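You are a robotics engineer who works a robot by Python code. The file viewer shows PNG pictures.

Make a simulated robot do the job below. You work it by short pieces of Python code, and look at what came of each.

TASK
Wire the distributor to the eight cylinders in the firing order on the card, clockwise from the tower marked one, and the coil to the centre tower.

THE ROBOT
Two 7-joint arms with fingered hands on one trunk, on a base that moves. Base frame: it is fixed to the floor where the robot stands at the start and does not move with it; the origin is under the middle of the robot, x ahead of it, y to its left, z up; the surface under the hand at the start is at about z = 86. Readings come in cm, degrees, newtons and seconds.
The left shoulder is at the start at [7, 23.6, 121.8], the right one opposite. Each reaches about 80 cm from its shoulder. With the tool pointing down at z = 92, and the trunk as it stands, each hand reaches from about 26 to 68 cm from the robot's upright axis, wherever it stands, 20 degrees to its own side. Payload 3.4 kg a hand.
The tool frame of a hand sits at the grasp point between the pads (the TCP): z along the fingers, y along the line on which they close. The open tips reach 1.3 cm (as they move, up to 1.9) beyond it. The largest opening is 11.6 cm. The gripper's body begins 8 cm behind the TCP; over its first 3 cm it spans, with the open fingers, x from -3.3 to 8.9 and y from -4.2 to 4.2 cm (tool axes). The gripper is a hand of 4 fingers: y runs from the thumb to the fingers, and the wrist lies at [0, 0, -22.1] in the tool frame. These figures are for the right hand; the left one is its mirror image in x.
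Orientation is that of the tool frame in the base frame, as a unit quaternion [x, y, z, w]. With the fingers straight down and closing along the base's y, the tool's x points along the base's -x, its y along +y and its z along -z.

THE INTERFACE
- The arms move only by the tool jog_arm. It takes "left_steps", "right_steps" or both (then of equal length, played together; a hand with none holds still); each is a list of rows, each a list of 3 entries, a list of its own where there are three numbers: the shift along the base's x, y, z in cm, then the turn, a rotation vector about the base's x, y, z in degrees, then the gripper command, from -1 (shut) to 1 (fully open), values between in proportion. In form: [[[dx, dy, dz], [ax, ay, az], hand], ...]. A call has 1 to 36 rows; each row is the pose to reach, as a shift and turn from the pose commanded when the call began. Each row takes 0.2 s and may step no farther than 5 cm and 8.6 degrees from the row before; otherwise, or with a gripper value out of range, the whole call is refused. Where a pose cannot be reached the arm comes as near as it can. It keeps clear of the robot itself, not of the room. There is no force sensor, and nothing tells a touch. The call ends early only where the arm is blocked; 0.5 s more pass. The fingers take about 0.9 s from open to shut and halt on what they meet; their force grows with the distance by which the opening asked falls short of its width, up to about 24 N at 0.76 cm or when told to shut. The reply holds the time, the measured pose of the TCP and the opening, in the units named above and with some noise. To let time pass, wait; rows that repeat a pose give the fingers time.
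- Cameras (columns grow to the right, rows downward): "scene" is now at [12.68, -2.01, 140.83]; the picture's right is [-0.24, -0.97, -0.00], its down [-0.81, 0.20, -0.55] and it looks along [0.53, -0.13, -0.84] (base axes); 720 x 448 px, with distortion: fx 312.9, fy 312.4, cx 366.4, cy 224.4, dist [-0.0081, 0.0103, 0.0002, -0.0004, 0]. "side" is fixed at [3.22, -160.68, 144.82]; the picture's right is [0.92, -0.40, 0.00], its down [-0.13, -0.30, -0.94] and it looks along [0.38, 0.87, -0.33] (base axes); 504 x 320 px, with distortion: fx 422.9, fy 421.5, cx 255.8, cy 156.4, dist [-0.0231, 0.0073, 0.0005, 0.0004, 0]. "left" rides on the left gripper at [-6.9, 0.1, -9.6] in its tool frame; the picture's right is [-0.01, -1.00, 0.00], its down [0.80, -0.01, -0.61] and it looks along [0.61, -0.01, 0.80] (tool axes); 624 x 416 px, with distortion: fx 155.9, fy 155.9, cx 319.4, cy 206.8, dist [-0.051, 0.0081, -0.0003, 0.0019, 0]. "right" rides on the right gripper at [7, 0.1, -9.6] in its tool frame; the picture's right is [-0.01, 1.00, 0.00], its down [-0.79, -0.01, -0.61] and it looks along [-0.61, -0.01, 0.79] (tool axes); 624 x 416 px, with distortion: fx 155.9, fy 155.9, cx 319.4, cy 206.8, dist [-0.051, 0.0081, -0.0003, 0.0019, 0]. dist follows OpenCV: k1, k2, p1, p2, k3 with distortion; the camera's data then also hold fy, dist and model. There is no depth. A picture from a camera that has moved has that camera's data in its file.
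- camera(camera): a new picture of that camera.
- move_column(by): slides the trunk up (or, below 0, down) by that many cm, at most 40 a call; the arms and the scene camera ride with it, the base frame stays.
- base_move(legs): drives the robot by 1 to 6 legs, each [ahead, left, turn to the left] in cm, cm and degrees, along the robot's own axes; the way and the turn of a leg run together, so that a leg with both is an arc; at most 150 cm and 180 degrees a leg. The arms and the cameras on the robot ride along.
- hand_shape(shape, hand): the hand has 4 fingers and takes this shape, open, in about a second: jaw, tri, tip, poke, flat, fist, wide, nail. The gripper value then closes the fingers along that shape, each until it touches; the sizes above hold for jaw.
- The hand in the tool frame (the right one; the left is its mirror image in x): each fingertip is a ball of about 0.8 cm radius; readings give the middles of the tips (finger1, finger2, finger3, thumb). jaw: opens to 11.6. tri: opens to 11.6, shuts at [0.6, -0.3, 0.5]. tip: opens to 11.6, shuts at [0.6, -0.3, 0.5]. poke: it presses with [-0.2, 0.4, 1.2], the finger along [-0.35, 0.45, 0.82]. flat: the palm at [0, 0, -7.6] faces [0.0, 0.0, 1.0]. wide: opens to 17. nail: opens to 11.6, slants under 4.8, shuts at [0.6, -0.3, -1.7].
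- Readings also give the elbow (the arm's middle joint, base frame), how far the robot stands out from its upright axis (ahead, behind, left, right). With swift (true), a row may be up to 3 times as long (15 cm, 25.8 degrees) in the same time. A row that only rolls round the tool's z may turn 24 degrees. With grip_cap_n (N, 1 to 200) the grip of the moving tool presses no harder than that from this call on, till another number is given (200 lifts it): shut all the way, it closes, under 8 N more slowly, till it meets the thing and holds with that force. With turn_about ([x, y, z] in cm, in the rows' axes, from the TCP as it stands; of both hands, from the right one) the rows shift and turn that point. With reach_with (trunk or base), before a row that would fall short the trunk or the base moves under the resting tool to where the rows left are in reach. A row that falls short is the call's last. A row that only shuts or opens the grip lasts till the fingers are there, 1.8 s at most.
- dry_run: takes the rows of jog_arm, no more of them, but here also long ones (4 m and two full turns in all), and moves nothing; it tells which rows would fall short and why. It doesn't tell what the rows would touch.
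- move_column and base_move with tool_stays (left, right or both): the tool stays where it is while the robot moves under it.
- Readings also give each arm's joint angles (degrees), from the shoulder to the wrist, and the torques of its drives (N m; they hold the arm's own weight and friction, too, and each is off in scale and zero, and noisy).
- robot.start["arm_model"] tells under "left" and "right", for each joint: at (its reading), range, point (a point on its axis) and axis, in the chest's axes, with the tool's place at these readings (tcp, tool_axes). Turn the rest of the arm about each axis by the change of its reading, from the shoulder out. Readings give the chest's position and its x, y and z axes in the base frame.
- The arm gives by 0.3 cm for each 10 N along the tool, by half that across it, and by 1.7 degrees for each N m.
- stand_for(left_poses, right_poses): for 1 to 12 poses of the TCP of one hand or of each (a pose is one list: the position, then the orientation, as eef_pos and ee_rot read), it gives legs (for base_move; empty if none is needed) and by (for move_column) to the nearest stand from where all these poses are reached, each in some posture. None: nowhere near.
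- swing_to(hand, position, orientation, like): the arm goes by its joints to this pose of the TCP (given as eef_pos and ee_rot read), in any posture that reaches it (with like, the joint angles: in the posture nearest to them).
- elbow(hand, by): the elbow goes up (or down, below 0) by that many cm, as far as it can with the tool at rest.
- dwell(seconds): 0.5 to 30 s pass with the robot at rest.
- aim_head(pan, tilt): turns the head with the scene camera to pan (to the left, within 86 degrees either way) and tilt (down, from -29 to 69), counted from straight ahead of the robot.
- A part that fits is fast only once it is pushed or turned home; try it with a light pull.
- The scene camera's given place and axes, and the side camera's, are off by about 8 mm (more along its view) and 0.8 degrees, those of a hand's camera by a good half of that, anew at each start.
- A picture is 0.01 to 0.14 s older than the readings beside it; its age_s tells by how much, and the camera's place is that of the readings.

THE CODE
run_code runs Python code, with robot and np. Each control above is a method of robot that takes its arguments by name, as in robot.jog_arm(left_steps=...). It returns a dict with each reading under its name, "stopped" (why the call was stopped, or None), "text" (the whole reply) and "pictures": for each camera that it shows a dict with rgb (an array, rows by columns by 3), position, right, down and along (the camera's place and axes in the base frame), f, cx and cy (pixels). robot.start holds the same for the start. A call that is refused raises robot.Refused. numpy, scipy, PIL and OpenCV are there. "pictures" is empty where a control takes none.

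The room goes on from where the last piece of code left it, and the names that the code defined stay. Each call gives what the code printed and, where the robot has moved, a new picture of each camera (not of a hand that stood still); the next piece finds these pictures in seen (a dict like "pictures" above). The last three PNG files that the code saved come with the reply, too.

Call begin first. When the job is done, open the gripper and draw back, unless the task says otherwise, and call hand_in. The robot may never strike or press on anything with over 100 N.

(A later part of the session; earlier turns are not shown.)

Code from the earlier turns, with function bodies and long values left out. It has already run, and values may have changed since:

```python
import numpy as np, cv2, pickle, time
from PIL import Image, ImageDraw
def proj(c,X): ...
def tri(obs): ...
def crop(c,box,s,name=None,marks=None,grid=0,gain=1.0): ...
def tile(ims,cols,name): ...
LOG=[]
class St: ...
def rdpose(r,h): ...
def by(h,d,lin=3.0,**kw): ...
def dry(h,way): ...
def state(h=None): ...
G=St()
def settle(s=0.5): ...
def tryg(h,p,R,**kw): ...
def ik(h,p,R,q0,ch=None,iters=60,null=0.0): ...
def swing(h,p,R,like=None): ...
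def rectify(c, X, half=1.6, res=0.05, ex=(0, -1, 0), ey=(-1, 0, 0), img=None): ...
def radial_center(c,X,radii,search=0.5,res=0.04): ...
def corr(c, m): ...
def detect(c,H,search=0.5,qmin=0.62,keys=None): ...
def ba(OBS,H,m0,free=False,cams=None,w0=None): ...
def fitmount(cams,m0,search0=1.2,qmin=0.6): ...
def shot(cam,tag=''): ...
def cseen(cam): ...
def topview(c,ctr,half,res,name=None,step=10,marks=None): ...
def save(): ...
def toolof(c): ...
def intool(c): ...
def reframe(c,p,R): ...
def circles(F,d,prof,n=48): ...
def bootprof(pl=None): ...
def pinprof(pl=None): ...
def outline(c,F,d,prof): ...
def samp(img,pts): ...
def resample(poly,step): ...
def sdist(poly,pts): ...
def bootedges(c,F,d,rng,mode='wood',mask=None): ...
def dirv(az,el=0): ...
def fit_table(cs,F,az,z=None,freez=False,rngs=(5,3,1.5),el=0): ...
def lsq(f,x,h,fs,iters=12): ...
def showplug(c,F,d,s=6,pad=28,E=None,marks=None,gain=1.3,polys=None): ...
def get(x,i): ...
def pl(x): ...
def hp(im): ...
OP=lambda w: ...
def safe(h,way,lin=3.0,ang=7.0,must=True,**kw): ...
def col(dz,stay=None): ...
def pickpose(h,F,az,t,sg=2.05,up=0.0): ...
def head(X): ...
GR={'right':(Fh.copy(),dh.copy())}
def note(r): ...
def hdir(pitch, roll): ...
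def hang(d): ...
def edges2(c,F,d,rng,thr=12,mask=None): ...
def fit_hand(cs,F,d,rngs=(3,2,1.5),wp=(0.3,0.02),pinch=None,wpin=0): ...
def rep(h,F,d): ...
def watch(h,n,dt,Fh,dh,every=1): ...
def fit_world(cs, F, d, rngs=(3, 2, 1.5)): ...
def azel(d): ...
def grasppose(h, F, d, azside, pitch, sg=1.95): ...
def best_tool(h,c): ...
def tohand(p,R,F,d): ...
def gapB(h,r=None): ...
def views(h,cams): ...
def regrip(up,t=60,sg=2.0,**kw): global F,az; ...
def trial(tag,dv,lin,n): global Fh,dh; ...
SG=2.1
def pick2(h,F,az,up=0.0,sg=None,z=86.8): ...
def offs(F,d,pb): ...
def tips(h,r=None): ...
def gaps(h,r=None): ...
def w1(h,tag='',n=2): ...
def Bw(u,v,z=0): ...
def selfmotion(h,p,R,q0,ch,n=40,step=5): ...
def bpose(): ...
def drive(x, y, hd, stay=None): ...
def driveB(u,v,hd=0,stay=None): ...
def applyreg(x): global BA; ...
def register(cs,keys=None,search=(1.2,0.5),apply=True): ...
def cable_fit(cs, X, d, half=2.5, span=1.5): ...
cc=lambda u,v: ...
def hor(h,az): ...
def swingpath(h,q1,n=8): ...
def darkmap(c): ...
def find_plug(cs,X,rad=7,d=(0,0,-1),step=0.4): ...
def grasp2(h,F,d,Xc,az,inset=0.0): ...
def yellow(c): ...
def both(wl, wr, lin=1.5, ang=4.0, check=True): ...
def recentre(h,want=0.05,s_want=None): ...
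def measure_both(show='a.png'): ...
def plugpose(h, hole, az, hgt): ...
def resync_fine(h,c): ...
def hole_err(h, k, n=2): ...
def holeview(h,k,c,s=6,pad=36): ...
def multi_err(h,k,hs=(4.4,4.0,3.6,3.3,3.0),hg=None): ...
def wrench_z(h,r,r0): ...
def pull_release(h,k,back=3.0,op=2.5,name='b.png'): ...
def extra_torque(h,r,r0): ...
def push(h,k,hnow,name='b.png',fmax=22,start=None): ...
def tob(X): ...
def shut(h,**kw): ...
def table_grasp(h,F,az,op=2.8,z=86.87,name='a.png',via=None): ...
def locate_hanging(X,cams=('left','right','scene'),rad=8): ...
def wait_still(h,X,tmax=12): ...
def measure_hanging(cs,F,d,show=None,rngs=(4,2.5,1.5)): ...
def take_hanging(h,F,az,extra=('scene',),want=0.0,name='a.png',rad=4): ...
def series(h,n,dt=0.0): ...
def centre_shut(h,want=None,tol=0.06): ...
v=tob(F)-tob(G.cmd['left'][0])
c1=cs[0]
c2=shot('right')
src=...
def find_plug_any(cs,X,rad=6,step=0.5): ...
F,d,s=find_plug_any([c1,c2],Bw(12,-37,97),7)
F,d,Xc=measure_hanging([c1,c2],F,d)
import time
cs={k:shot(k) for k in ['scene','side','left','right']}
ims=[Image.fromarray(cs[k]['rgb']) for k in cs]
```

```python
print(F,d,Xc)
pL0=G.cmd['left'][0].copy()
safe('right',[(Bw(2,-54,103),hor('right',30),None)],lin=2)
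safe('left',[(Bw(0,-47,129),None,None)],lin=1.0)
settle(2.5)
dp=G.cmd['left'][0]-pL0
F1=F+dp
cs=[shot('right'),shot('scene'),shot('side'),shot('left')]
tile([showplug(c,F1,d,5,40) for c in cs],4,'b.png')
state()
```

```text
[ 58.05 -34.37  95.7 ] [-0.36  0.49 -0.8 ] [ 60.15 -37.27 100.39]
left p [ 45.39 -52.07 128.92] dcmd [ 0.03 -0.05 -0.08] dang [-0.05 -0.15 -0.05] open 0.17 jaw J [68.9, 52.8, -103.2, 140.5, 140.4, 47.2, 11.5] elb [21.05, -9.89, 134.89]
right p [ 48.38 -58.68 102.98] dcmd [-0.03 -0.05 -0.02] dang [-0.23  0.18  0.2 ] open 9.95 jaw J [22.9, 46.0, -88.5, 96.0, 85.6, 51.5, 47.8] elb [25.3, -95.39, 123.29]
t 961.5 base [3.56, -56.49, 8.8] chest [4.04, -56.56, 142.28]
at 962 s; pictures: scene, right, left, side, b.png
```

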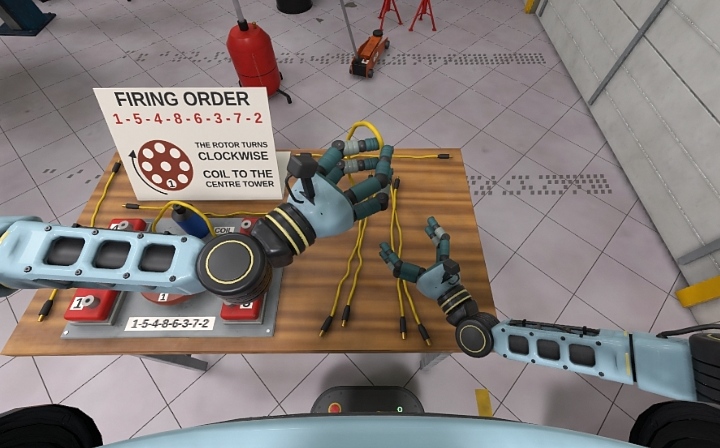

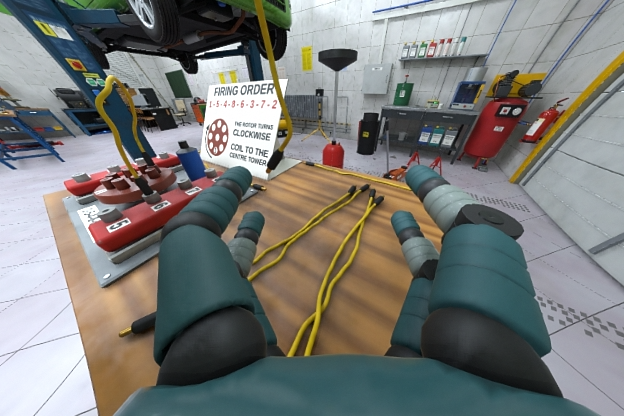

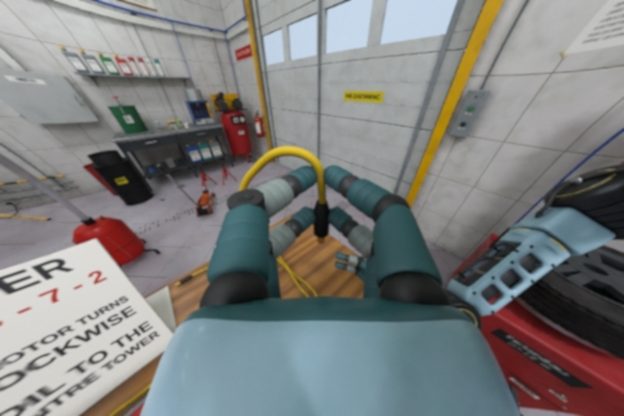

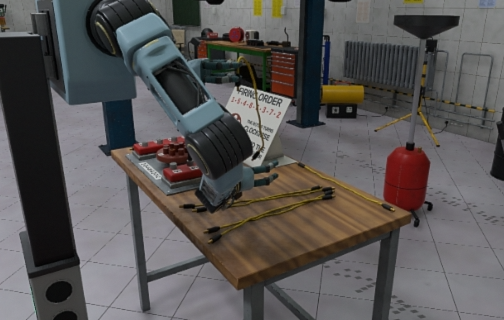

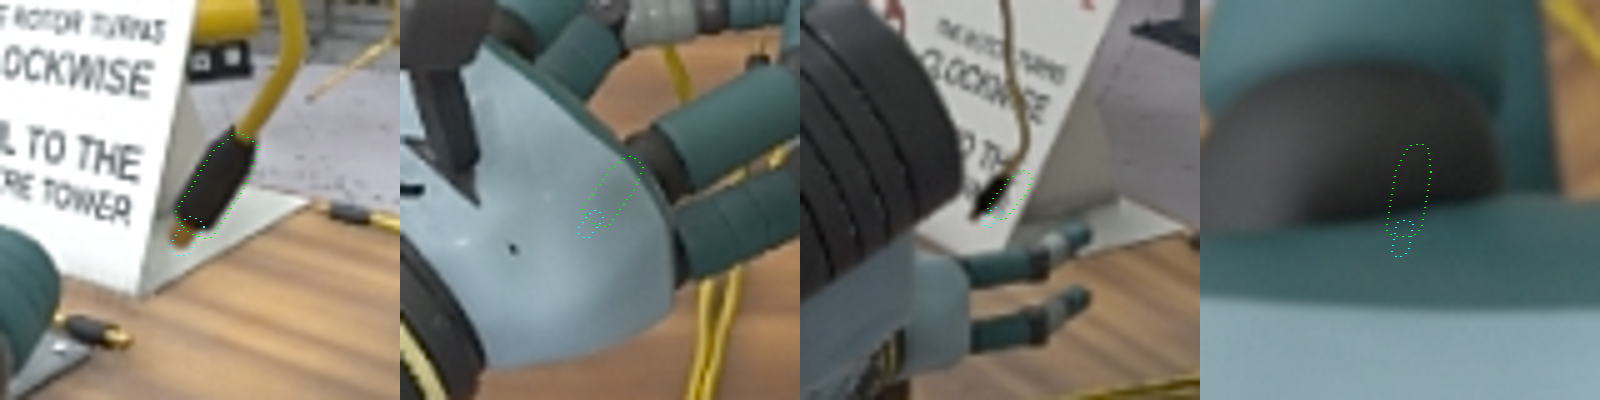

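```python
src='''
def approach_any(h,F,d,az,extra=(),name='a.png',first=(4,2.5,1.5),sd=4):
    p0,R=grasp2(h,F,d,F-(SG+3.8)*d,az,0); z=R.apply([0,0,1]); side=R.apply([0,1,0])*(1 if h=='right' else -1)
    safe(h,[(p0-6*z+sd*side,R,OP(10))],lin=2,ang=5)
    cs=[wait_still(h,F-2*d)]+[shot(k) for k in extra]
    F,s=find_plug(cs,F,rad=1.5,d=d,step=0.25) if len(cs)>1 else (F,0)
    F,d,E,q=fit_world(cs,F,d,(8,5,3,1.5)); print('  view1',F,np.round(azel(d),1),q)
    p,R=grasp2(h,F,d,F-(SG+3.8)*d,az,0); safe(h,[(p-R.apply([0,0,4.5]),R,OP(8))],lin=1.5)
    cs.append(wait_still(h,F-2*d)); F,d,E,q=fit_world(cs,F,d,(6,4,2.5,1.5)); print('  view2',F,np.round(azel(d),1),q)
    p,R=grasp2(h,F,d,F-(SG+3.8)*d,az,0); safe(h,[(p-R.apply([0,0,2.0]),R,OP(6))],lin=1.5)
    cs.append(wait_still(h,F-2*d)); F,d,Xc=measure_hanging(cs,F,d,None,(3.5,2.5,1.5))
    tile([showplug(c,F,d,5,34,marks=[proj(c,Xc)]) for c in cs],5,name)
    return F,d,Xc
def close_any(h,F,d,Xc,az,name='b.png'):
    p,R=grasp2(h,F,d,Xc,az,0); safe(h,[(p,R,OP(3.2))],lin=0.8); settle()
    c=shot(h); pt,Rt=best_tool(h,c); GR[h]=tohand(pt,Rt,F,d); print('  pred',rep(h,*GR[h]),'cable',Rt.inv().apply(Xc-pt))
    centre_shut(h).save(name); g=gaps(h)
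    if not(2.2<g[0]<2.7 and 1.45<g[1]<2.15): raise RuntimeError('grip not as expected')
'''
open('lib21.py','w').write(src); exec(src)
F2,d2,E,q=fit_world([cs[0]],F1,d,(5,3,1.5)); print(F2,azel(d2),q)
p0,R=grasp2('right',F1,d,F1-5.9*d,28,0); print(p0,tob(p0)); print(tryg('right',p0,R))
F,d,Xc=approach_any('right',F1,d,28)
state('right')
```

```text
[ 56.45 -42.67  99.51] (108.85255962575944, -50.53407781472956) ([51], 0.06)
[ 58.18 -43.84 101.87] [ 13.92 -40.88 101.87]
every row is in reach
right fingertips at the last pose, as now bent (base frame): [[62.0, -48.2, 99.9], [60.7, -46.3, 96.8], [55.1, -38.9, 103.9], [56.5, -40.8, 106.9]]
  waited 8
  view1 [ 57.34 -40.89  98.91] [-148.3  -39.1] ([10], 0.15)
  view2 [ 59.43 -36.91  97.42] [-133.   -34.8] ([6, 0], 0.12)
  plug [ 59.45 -36.74  97.4 ] [-135.5  -31.5] ([5, 0, 0], 0.0) cable off [-1.56  0.69  0.07] [0.55 0.   0.  ]
right p [ 60.13 -34.91 101.54] dcmd [-0.07  0.08 -0.11] dang [ 0.15  0.07 -0.27] open 5.95 jaw J [51.6, -16.9, -74.1, 41.1, 11.8, -55.7, 128.3] elb [32.76, -65.36, 126.93]
t 984.1 base [3.56, -56.49, 8.8] chest [4.15, -56.39, 142.01]
at 984 s; pictures: scene, right, left, side, a.png
```

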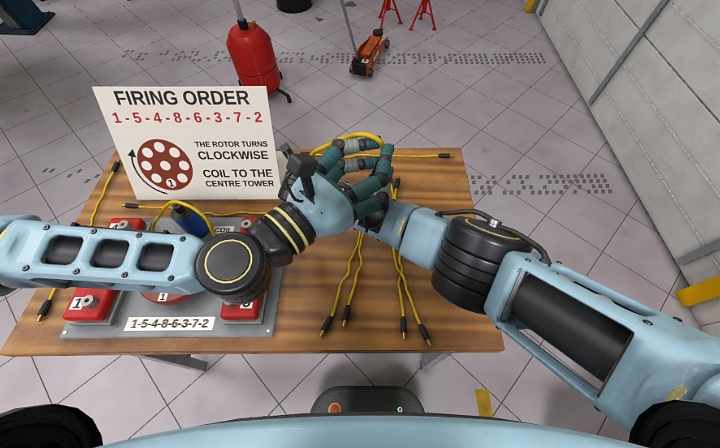

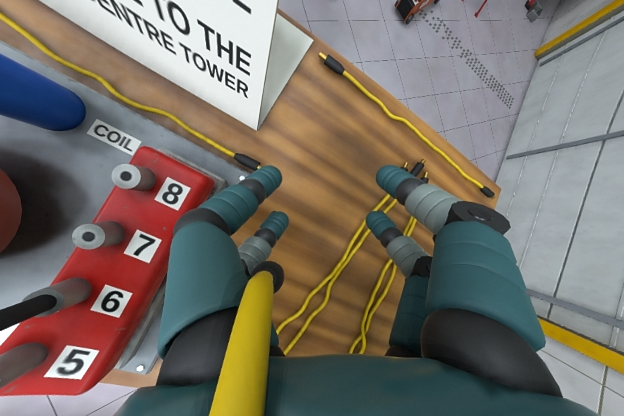

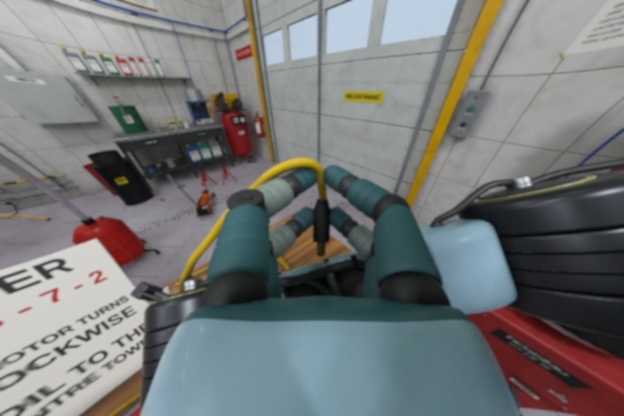

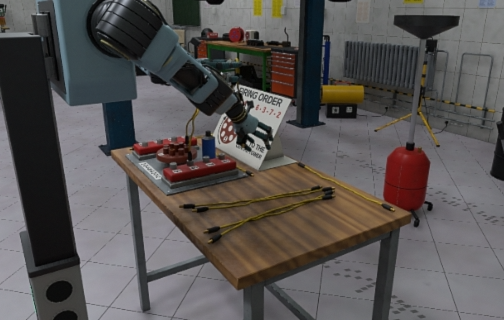

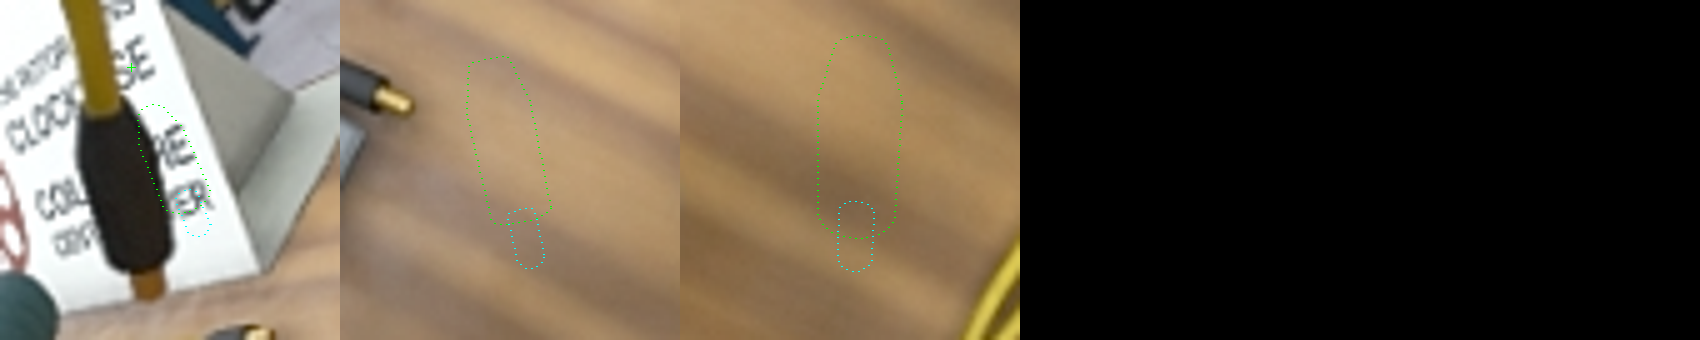

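```python
views_=[c for c in LOG if c['cam']=='right'][-25:]
ps=[]
for c in views_:
    p,R=rdpose(c['rd'],'right')
    if not ps or np.linalg.norm(p-ps[-1][0])>1: ps.append((p,R,c))
for p,R,c in ps: print(p,R.apply([0,0,1]))
way=[(ps[-2][0],ps[-2][1],OP(9)),(ps[-3][0],ps[-3][1],OP(10))]
safe('right',way,lin=1.0,ang=4)
settle(2)
state(); print(gaps('left')); w1('left').save('a.png')
```

```text
[ 49.43 -58.35 127.08] [0.44 0.9  0.  ]
[ 48.36 -58.47 101.99] [ 0.52  0.85 -0.01]
[ 47.72 -66.85 107.9 ] [0.66 0.75 0.  ]
[ 48.68 -60.5  104.14] [ 0.44  0.9  -0.  ]
[ 49.36 -51.46 100.99] [ 0.78  0.63 -0.  ]
[ 48.38 -58.68 102.98] [ 0.78  0.63 -0.  ]
[ 55.16 -49.88  99.38] [0.8 0.6 0. ]
[ 57.8  -41.61 105.23] [ 0.46  0.45 -0.77]
[ 60.17 -34.96 101.53] [ 0.59  0.19 -0.78]
left p [ 45.41 -51.88 129.05] dcmd [0.05 0.14 0.05] dang [ 0.03  0.08 -0.03] open 0.0 jaw J [69.6, 52.8, -103.0, 141.0, 141.7, 47.4, 10.8] elb [21.28, -9.81, 135.03]
right p [ 55.05 -49.92  99.46] dcmd [-0.11 -0.04  0.08] dang [-0.06 -0.05  0.08] open 10.06 jaw J [-4.9, -2.7, -19.3, 69.2, -21.2, 25.6, 142.5] elb [14.2, -76.48, 114.41]
t 991.5 base [3.56, -56.49, 8.8] chest [3.99, -56.41, 142.04]
(0.94, 1.91)
 991.5 off -1.78 s -3.38 y -0.36 pitch 54.9 roll -2.0 tip [ 1.26 -0.29 -2.14] (0.94, 1.91) 0.23
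at 992 s; pictures: scene, right, left, side, a.png
```

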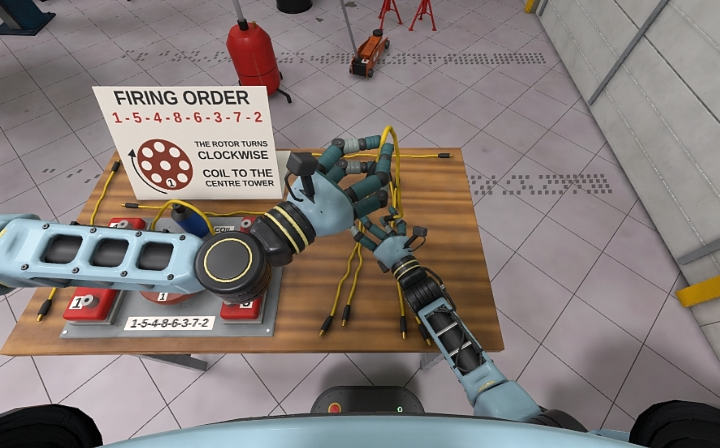

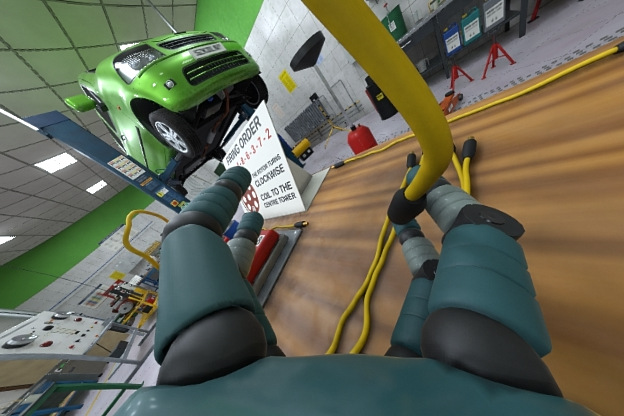

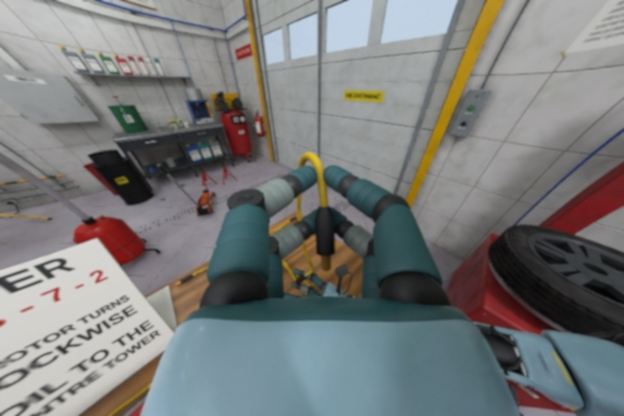

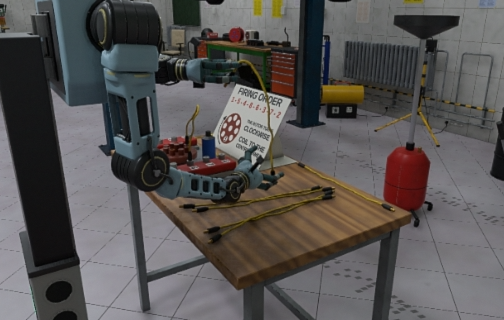

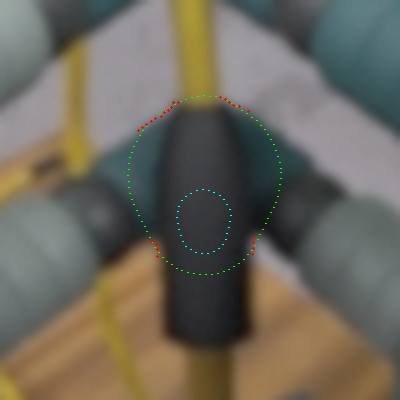

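```python
p,R=G.cmd['right']
safe('right',[(p+R.apply([0,1.5,-7]),R,None)],lin=0.8)
p,R=G.cmd['right']
safe('right',[(p+[-2,-2,2],hor('right',28),None)],lin=1.5,ang=4)
settle(3)
state(); print(gaps('left'))
cs=[shot('right'),shot('scene'),shot('side'),shot('left')]
```

```text
left p [ 45.41 -51.9  129.05] dcmd [0.05 0.12 0.05] dang [0.1  0.05 0.05] open 0.0 jaw J [69.6, 52.8, -103.0, 140.9, 141.8, 47.3, 10.9] elb [21.28, -9.81, 135.03]
right p [ 48.4  -57.07 100.57] dcmd [ 0.14 -0.06  0.12] dang [ 0.   -0.    0.12] open 10.06 jaw J [-23.1, 3.6, -13.8, 88.7, -31.3, 27.9, 116.1] elb [6.18, -81.09, 115.49]
t 1002.8 base [3.56, -56.49, 8.8] chest [3.92, -56.55, 141.89]
(0.94, 1.91)
at 1003 s; pictures: scene, right, left, side
```

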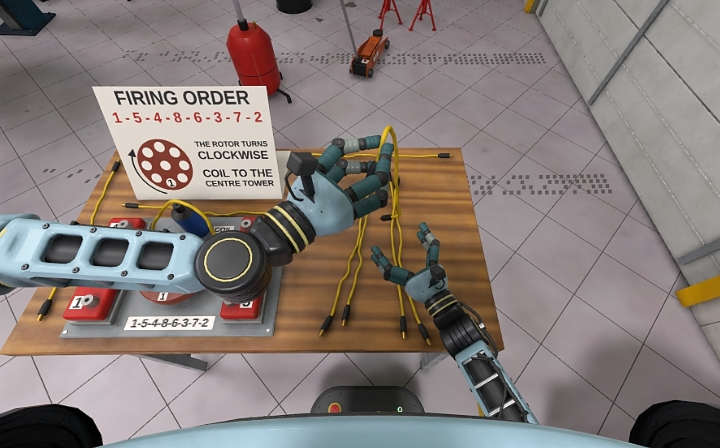

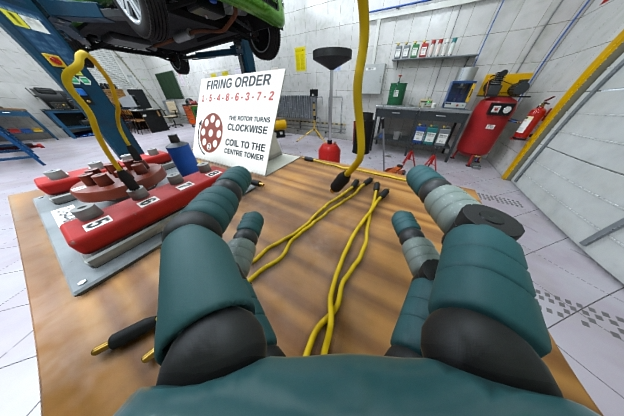

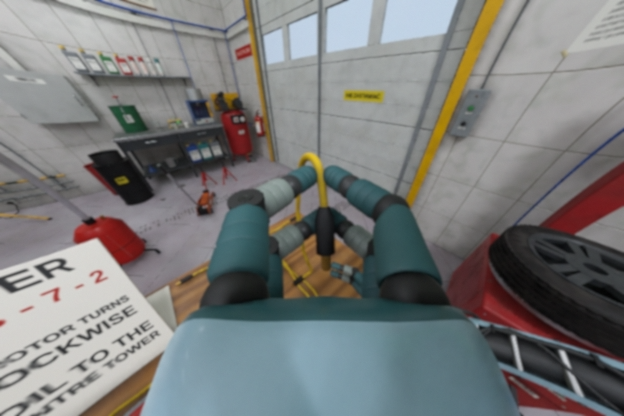

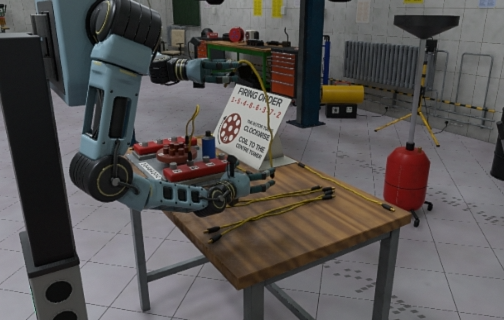

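```python
X,res=tri([(cs[0],(340,182)),(cs[1],(388,217)),(cs[3],(300,279))]); print(X,res)
F,d,s=find_plug_any([cs[0],cs[1],cs[3]],X,rad=3,step=0.3); print(F,azel(d),s)
F,d,E,q=fit_world([cs[0],cs[1],cs[3]],F,d,(4,3,1.5)); print(F,azel(d),q)
ims=[showplug(c,F,d,7,25) for c in cs]; tile(ims,4,'a.png')
p=Bw(-4,-62,106); R=hor('right',30)
q,e=ik('right',p,R,np.array([30,45,-90,95,85,50,48.])); print(q,e); print(swingpath('right',q))
```

```text
[ 55.73 -53.79  98.4 ] [array([ 0.15, -0.39]), array([0.09, 0.67]), array([-0.37, -0.31])]
[ 56.63 -52.89  96.3 ] (45.0, -59.99999999999999) -2.8060202598571777
[ 56.47 -52.76  97.08] (58.49577632491453, -49.86103140105249) ([49, 21, 7], 0.2)
[ 21.78  65.01 -94.34 109.44  79.62  58.58  53.76] 0.0006220357298152978
[[ 48.09 -56.97 100.61]
 [ 47.83 -53.16 106.78]
 [ 46.15 -50.89 111.2 ]
 [ 44.14 -50.15 113.75]
 [ 42.58 -50.83 114.56]
 [ 41.87 -52.79 113.86]
 [ 42.05 -56.09 111.94]
 [ 42.84 -60.9  109.16]
 [ 43.7  -67.46 106.  ]]
at 1003 s; pictures: a.png
```

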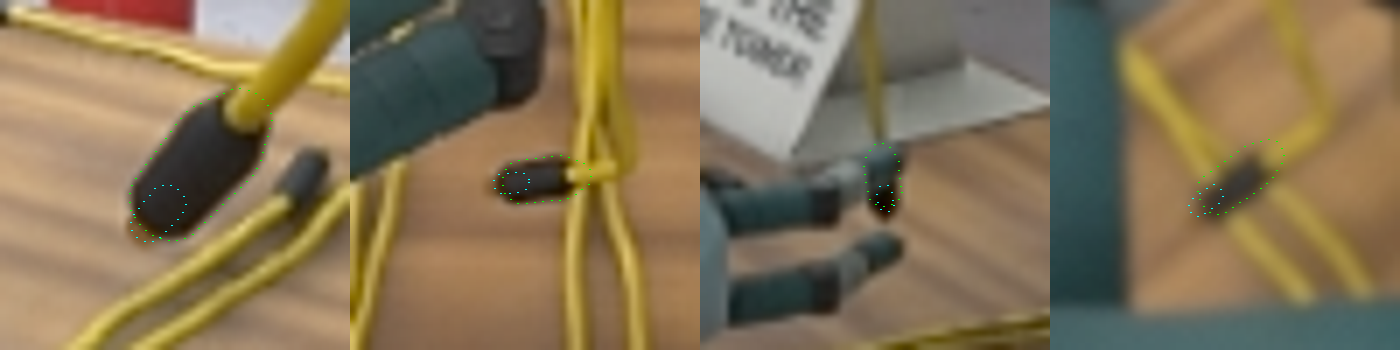

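```python
safe('right',[(Bw(-4,-66,104),hor('right',30),None)],lin=2)
p=Bw(-4,-68,108); R=hor('right',30)
q,e=ik('right',p,R,np.array([30,45,-90,95,85,50,48.])); print(q,e); print(swingpath('right',q,5))
swing('right',p,R,like=q)
print(tryg('left',Bw(2,-42,130),hor('left',0)))
safe('left',[(Bw(2,-42,130),hor('left',0),None)],lin=1.0,ang=2.5)
settle(3); state(); print(gaps('left'))
```

```text
[ 23.87  75.27 -95.55 110.85  74.46  59.8   64.01] 0.006841444693089211
[[ 44.15 -71.4  104.17]
 [ 44.22 -62.29 111.61]
 [ 42.24 -58.46 115.31]
 [ 41.38 -59.06 115.05]
 [ 42.55 -63.88 112.  ]
 [ 44.62 -73.38 108.  ]]
every row is in reach
left fingertips at the last pose, as now bent (base frame): [[46.9, -45.6, 131.9], [46.5, -46.6, 128.1], [47.0, -47.4, 128.1], [47.3, -47.5, 131.9]]
left p [ 46.67 -46.73 129.98] dcmd [ 0.1   0.04 -0.02] dang [0.07 0.17 0.04] open 0.03 jaw J [51.1, 25.8, -90.2, 134.7, 139.4, 104.8, -12.1] elb [25.55, -19.81, 125.84]
right p [ 44.59 -73.43 108.03] dcmd [-0.03 -0.04  0.03] dang [0.02 0.18 0.09] open 10.07 jaw J [20.7, 75.7, -92.2, 111.8, 73.8, 59.0, 63.6] elb [21.09, -103.63, 133.03]
t 1016.2 base [3.56, -56.49, 8.8] chest [4.01, -56.7, 142.02]
(1.09, 1.77)
at 1016 s; pictures: scene, right, left, side
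```

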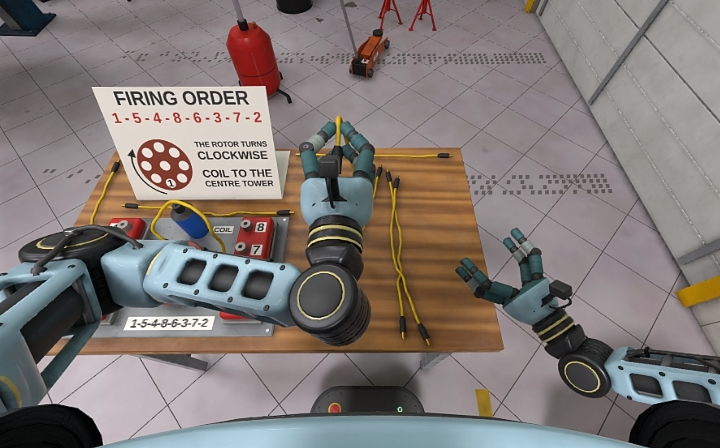

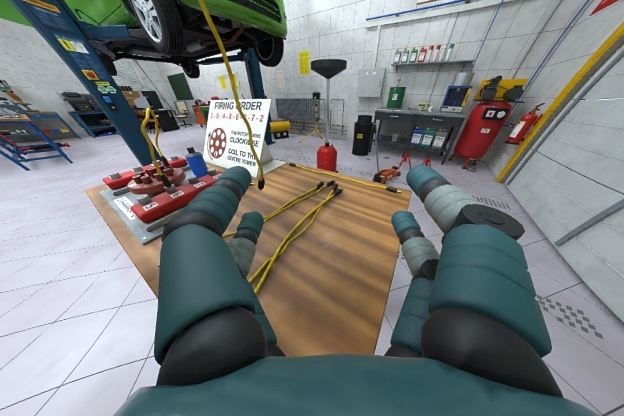

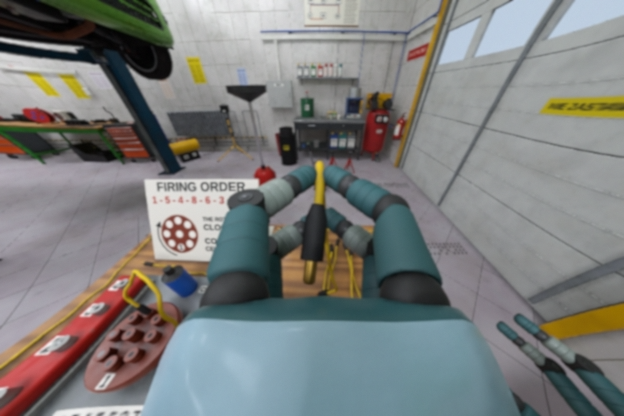

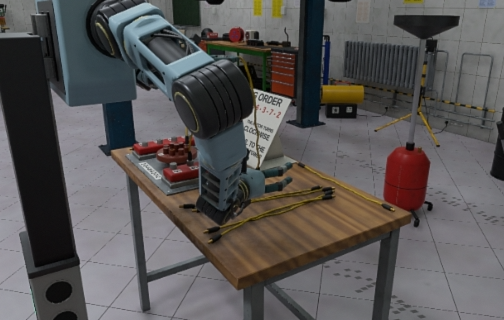

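```python
cs=[shot('right')]
safe('right',[(Bw(2,-50,103),hor('right',30),None)],lin=2.5)
settle(1); cs.append(shot('right'))
X=np.array([55.1,-39.5,98.1])
F,d,s=find_plug_any(cs,X,rad=6,step=0.4); print(F,azel(d),s)
F,d,E,q=fit_world(cs,F,d,(4,3,1.5)); print(F,tob(F),azel(d),q)
cs.append(shot('side'))
ims=[showplug(c,F,d,7,25) for c in cs]; tile(ims,4,'a.png'); print(gaps('left'))
```

```text
[ 56.3 -40.7  92.5] (90.0, -59.99999999999999) -3.0751028060913086
[ 55.87 -41.61  92.87] [ 11.98 -38.32  92.87] (116.1038576481907, -70.27874688494391) ([20, 11], 0.16)
(1.09, 1.77)
at 1023 s; pictures: scene, right, left, side, a.png
```

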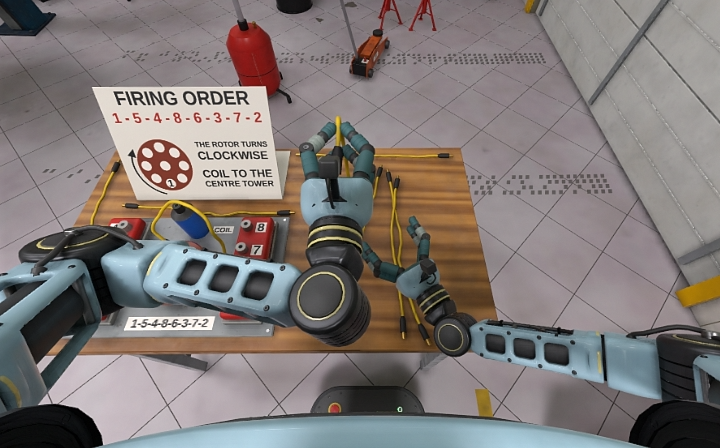

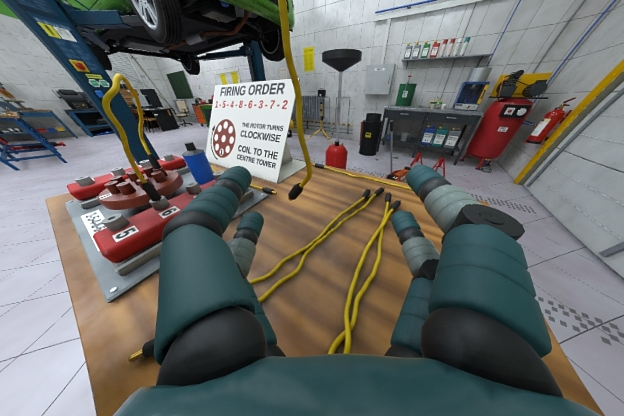

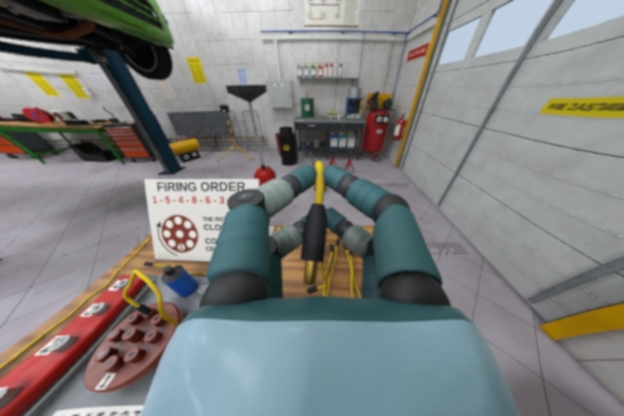

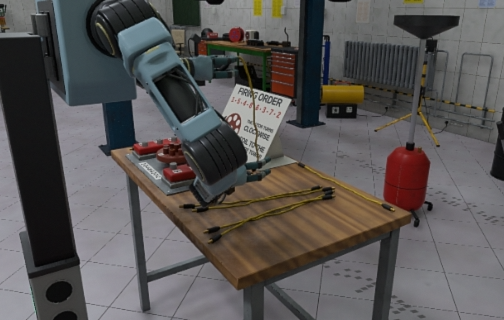

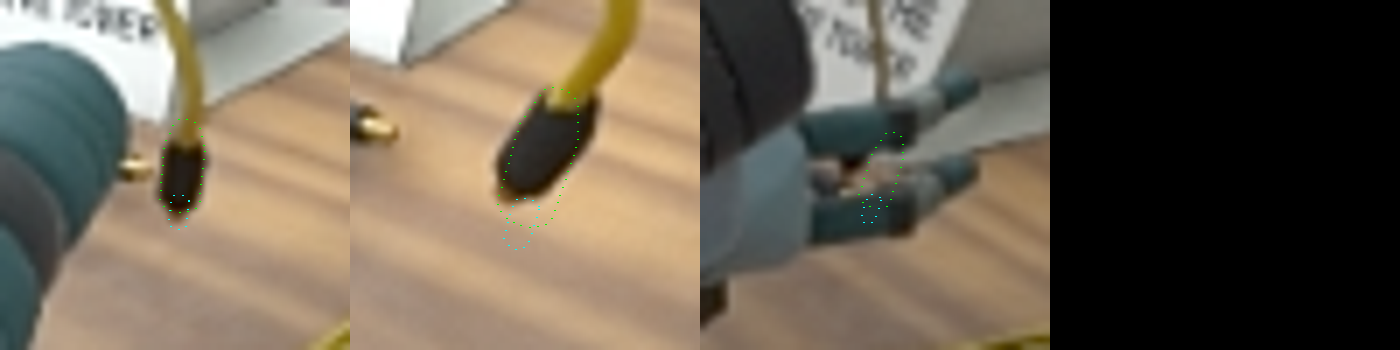

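```python
src='''
def cover(cs,F,d):
    out=[]
    for c in cs:
        o=outline(c,F,d,bootprof()); n=len(resample(o,1.0)[0]); e=edges2(c,F,d,1.5)
        out.append((np.abs(sdist(o,e))<0.6).sum()/max(n,1) if len(e) else 0)
    return np.array(out)
def fit_multi(cs,C,els=(-70,-45,-20),step=60,d0=None,rngs=(5,3,1.5)):
    best=None; ds=[np.array([0,0,-1.])]+[dirv(a+(i%2)*step/2,e) for i,e in enumerate(els) for a in range(0,360,step)]
    if d0 is not None: ds=[d0]+[d for d in ds if d@d0>0.75]
    Ys=[cv2.GaussianBlur(yellow(c),(0,0),1.0) for c in cs]
    for d in ds:
        try: F,dd,E,q=fit_world(cs,C+1.7*d,d,rngs)
        except Exception as e: continue
        if np.linalg.norm(F-1.7*dd-C)>3: continue
        cv=cover(cs,F,dd); y=np.mean([samp(Y,proj(c,F-np.outer([4.2,4.8,5.4],dd))[None]).mean() for c,Y in zip(cs,Ys)])
        s=cv.mean()+0.25*y
        if best is None or s>best[0]: best=(s,F,dd,cv,y)
    print('  multi',best[1],np.round(azel(best[2]),1),'cover',best[3],'y %.2f'%best[4]); return best[1],best[2],best[3]
def find_blob(cs,X,rad=6,step=0.35):
    g=np.arange(-rad,rad+.01,step); Gd=np.stack(np.meshgrid(g,g,g,indexing='ij'),-1).reshape(-1,3)+X; sc=-0.01*((Gd-X)**2).sum(1)
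    for c in cs:
        r=0.74*c['f']/max(3,(X-c['position'])@np.asarray(c['along'])); Dm=darkmap(c)
        D=np.clip(cv2.GaussianBlur(Dm,(0,0),0.8*r)-0.9*cv2.GaussianBlur(Dm,(0,0),3*r),0,1); Y=cv2.GaussianBlur(yellow(c),(0,0),2.5*r); hh,ww=D.shape
        uv=np.round(proj(c,Gd)).astype(int); ok=(uv[:,0]>=0)&(uv[:,0]<ww)&(uv[:,1]>=0)&(uv[:,1]<hh); a,b=np.clip(uv[:,1],0,hh-1),np.clip(uv[:,0],0,ww-1)
        sc=sc+np.log(D[a,b]*ok+0.04)+0.3*np.log(np.minimum(Y[a,b],0.03)+0.005)
    return Gd[sc.argmax()]
'''
open('lib22.py','w').write(src); exec(src)
cs=cs[:2]+[shot('left')]
t=time.time(); C=find_blob(cs[:2],X); print(C); F,d,cv=fit_multi(cs[:2],C); print(time.time()-t)
ims=[showplug(c,F,d,7,25) for c in cs]; tile(ims,4,'a.png')
```

```text
[ 56.1  -42.35  94.55]
  multi [ 56.69 -40.56  92.97] [ 79.7 -53.1] cover [0.44 0.34] y 0.42
6.981588125228882
at 1025 s; pictures: a.png
```

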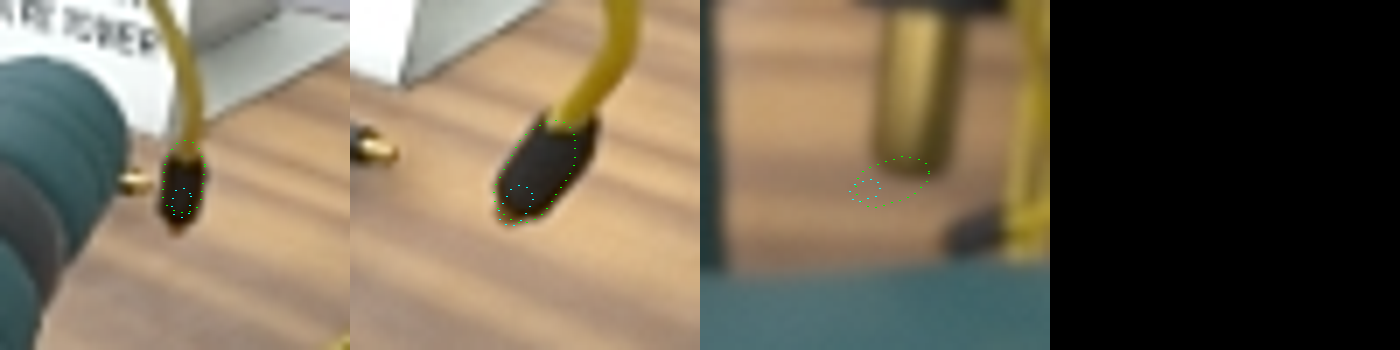

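```python
settle(2)
cr,cl=shot('right'),shot('left')
X,res=tri([(cr,(296,191)),(cl,(313,289))]); print(X,res)
X3,res=tri([(cs[0],(261,184)),(cs[1],(296,191))]); print(X3,res)
F,d,cv=fit_multi([cr,cl],X,d0=dirv(95,-52))
ims=[showplug(c,F,d,7,25) for c in [cs[0],cs[1],cr,cl]]; tile(ims,4,'a.png'); print(gaps('left'))
```

```text
[ 54.45 -43.97  96.98] [array([-0.31,  0.16]), array([ 0.13, -0.19])]
[ 58.62 -38.95  92.58] [array([ 0.28, -1.52]), array([-0.44,  2.24])]
  multi [ 53.9  -43.43  95.92] [ 84.1 -51.1] cover [0.59 0.58] y 0.80
(1.09, 1.77)
at 1027 s; pictures: scene, side, a.png
```

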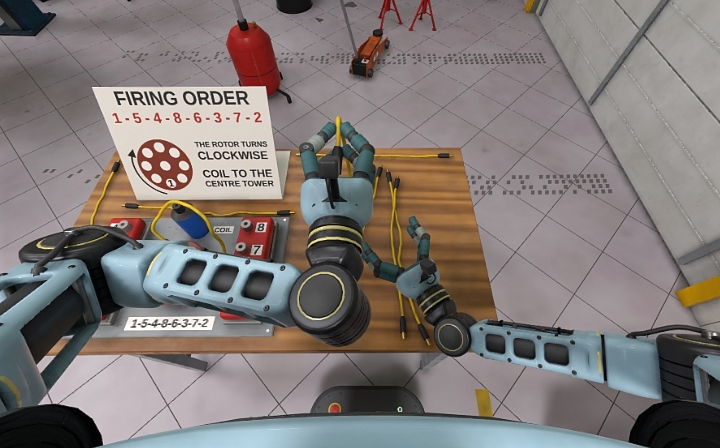

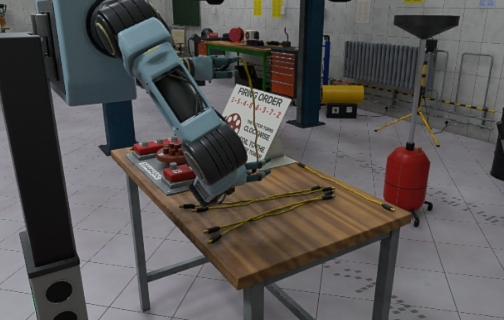

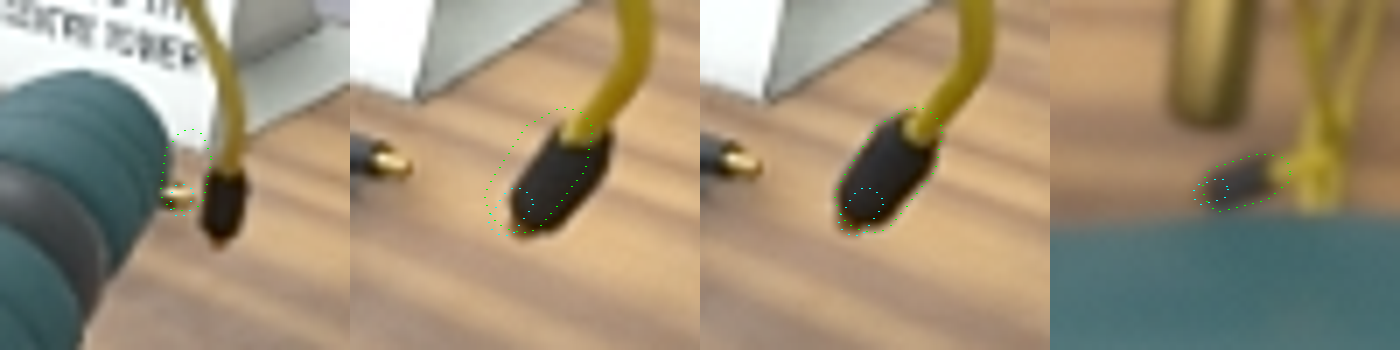

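```python
src='''
def still_fit(h,F,d,others=('left',),n=8,tol=0.12,mincov=0.35,first=True):
    prev=None
    for i in range(n):
        cs=[shot(h)]+[shot(k) for k in others]
        F1,d1,E,q=fit_world(cs,F,d,(5,3,1.5)); cv=cover(cs,F1,d1)
        if cv[0]<mincov or np.linalg.norm(F1-F)>2.5:
            C=find_blob(cs,F-1.7*d,rad=3,step=0.25); F1,d1,cv=fit_multi(cs,C,d0=d)
            if cv[0]<mincov: tile([showplug(c,F1,d1,5,34) for c in cs],4,'a.png'); raise RuntimeError('plug not found')
        F,d=F1,d1
        u=proj(cs[0],F); sc=np.linalg.norm(F-cs[0]['position'])/cs[0]['f']
        if prev is not None and np.linalg.norm(u-prev)*sc<tol:
            k+=1
            if k>=2: break
        else: k=0
        prev=u; settle(0.7)
    print('  still',i,F,np.round(azel(d),1),'cover',cv); return F,d,cs
'''
open('lib23.py','w').write(src); exec(src)
by('left',[0,0,3],lin=0.5); F=F+[0,0,3]
p,R=grasp2('right',F,d,F-5.9*d,2,0); print(p,R.apply([0,0,1]))
safe('right',[(p-R.apply([0,0,7]),R,OP(8))],lin=1.5,ang=4); settle(2)
F,d,cs=still_fit('right',F,d)
tile([showplug(c,F,d,6,34) for c in cs],4,'a.png'); state()
```

```text
[ 53.17 -45.96 101.97] [0.99 0.08 0.14]
  still 2 [ 54.45 -43.59  98.6 ] [ 78.7 -50.4] cover [0.54 0.69]
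left p [ 46.51 -46.63 132.86] dcmd [-0.06  0.14 -0.14] dang [ 0.07  0.17 -0.12] open 0.03 jaw J [41.4, 22.9, -78.9, 137.2, 135.8, 100.4, -24.1] elb [23.61, -21.44, 122.83]
right p [ 46.2  -46.39 101.06] dcmd [-0.06  0.1   0.09] dang [-0.1   0.19 -0.05] open 8.14 jaw J [12.0, -5.7, -78.0, 50.9, 88.0, 82.2, 70.6] elb [19.35, -72.73, 115.71]
t 1040.4 base [3.56, -56.49, 8.8] chest [3.99, -56.47, 141.96]
at 1040 s; pictures: scene, right, left, side, a.png
```

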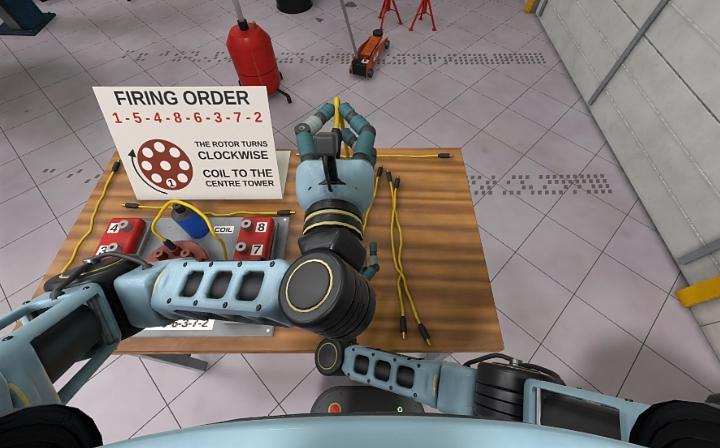

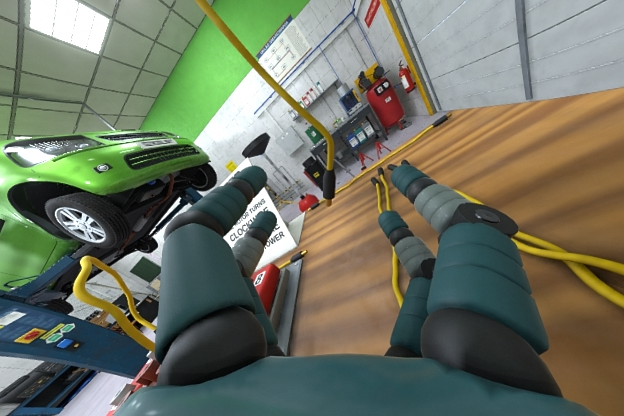

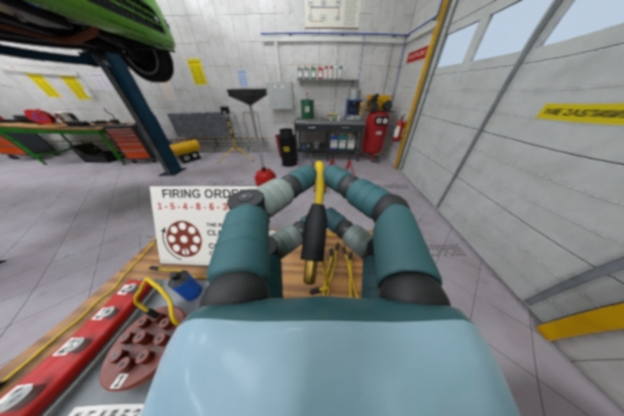

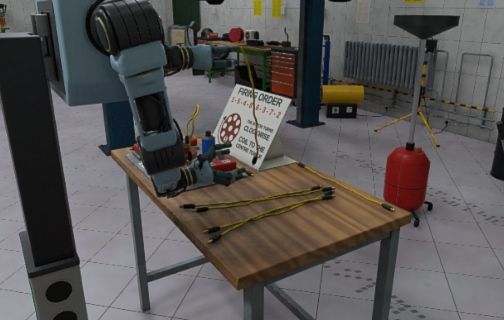

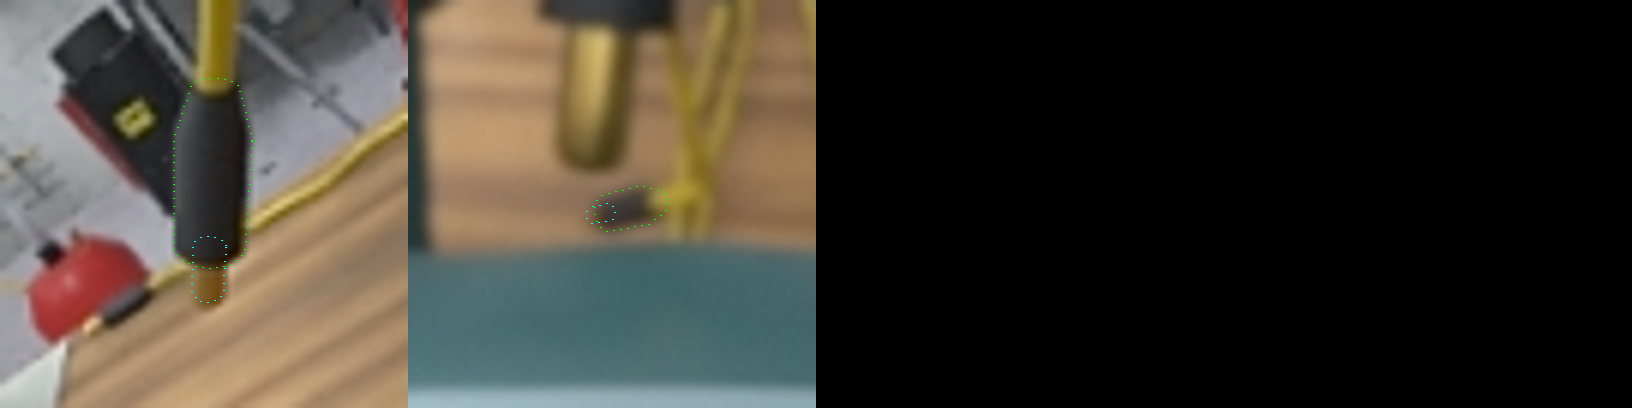

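```python
c_prev=cs[0]
p,R=grasp2('right',F,d,F-5.9*d,2,0)
safe('right',[(p-R.apply([0,0,2]),R,OP(6))],lin=1.0); settle(1)
F,d,cs=still_fit('right',F,d)
F,d,Xc=measure_hanging(cs+[c_prev],F,d,None,(2.5,1.5))
tile([showplug(c,F,d,6,34,marks=[proj(c,Xc)]) for c in cs+[c_prev]],4,'a.png')
if cover(cs,F,d)[0]>0.4: close_any('right',F,d,Xc,2)
```

```text
NOT REACHABLE: right hand would fall short: row 1 (row 1: the arm would meet the robot's body; short by 4.9 cm and 4.0 degrees; the last pose is in reach with the trunk moved by -5.0 cm; with reach_with the robot looks for a place from which the rows are in reach)
Traceback (most recent call last):
  File "code103", line 3, in <module>
    safe('right',[(p-R.apply([0,0,2]),R,OP(6))],lin=1.0); settle(1)
    ~~~~^^^^^^^^^^^^^^^^^^^^^^^^^^^^^^^^^^^^^^^^^^^^^^^^
RuntimeError: not reachable
at 1040 s; pictures: scene, side
```

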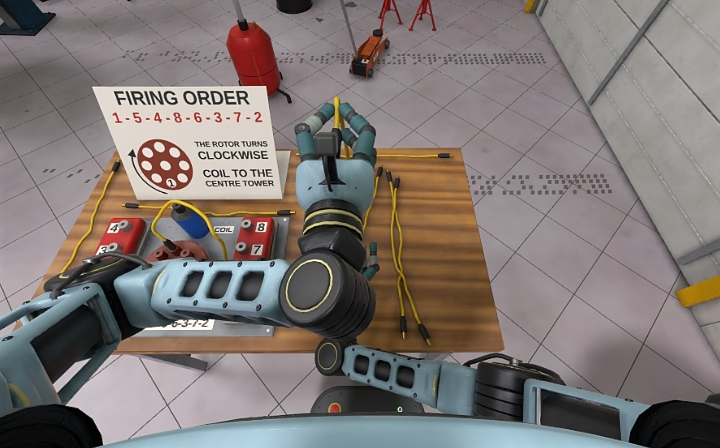

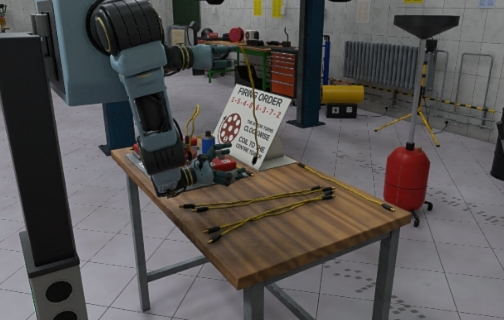

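```python
for az in (2,10,15,20):
    p,R=grasp2('right',F,d,F-5.9*d,az,0); print(az,R.apply([0,0,1]),dry('right',[(p-R.apply([0,0,2]),R,0),(p,R,0)])[:150])
r=note(robot.elbow(hand='right',by=6)); state('right')
for az in (2,10,15,20):
    p,R=grasp2('right',F,d,F-5.9*d,az,0); print(az,dry('right',[(p-R.apply([0,0,2]),R,0),(p,R,0)])[:150])
```

```text
2 [0.98 0.04 0.19] right hand would fall short: row 1, 2 (row 1: the arm would meet the robot's body; short by 4.9 cm and 4.0 degrees; the last pose is in reach with the
10 [0.96 0.13 0.26] right hand would fall short: row 1, 2 (row 1: the arm would meet the robot's body; short by 4.9 cm and 7.0 degrees; the last pose is in reach with the
15 [0.93 0.19 0.3 ] right hand would fall short: row 1, 2 (row 1: the arm would meet the robot's body; short by 4.5 cm and 10.0 degrees; the last pose is in reach with th
20 [0.9  0.25 0.35] right hand would fall short: row 1, 2 (row 1: the arm would meet the robot's body; short by 4.2 cm and 12.0 degrees; the last pose is in reach with th
right p [ 46.26 -46.58 101.06] dcmd [-0.   -0.09  0.09] dang [-0.15  0.07 -0.  ] open 8.15 jaw J [34.5, -9.7, -122.0, 50.8, 136.0, 101.4, 78.3] elb [26.78, -69.73, 119.09]
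t 1041.8 base [3.56, -56.49, 8.8] chest [4.04, -56.43, 142.01]
2 right hand would fall short: row 1, 2 (row 1: the arm would meet the robot's body; short by 4.7 cm and 3.0 degrees; the last pose is in reach with the
10 right hand would fall short: row 1, 2 (row 1: the arm would meet the robot's body; short by 4.3 cm and 6.0 degrees; the last pose is in reach with the
15 right hand would fall short: row 1, 2 (row 1: the arm would meet the robot's body; short by 4.0 cm and 9.0 degrees; the last pose is in reach with the
20 right hand would fall short: row 1, 2 (row 1: the arm would meet the robot's body; short by 3.6 cm and 11.0 degrees; the last pose is in reach with th
at 1042 s; pictures: scene, left, side
```

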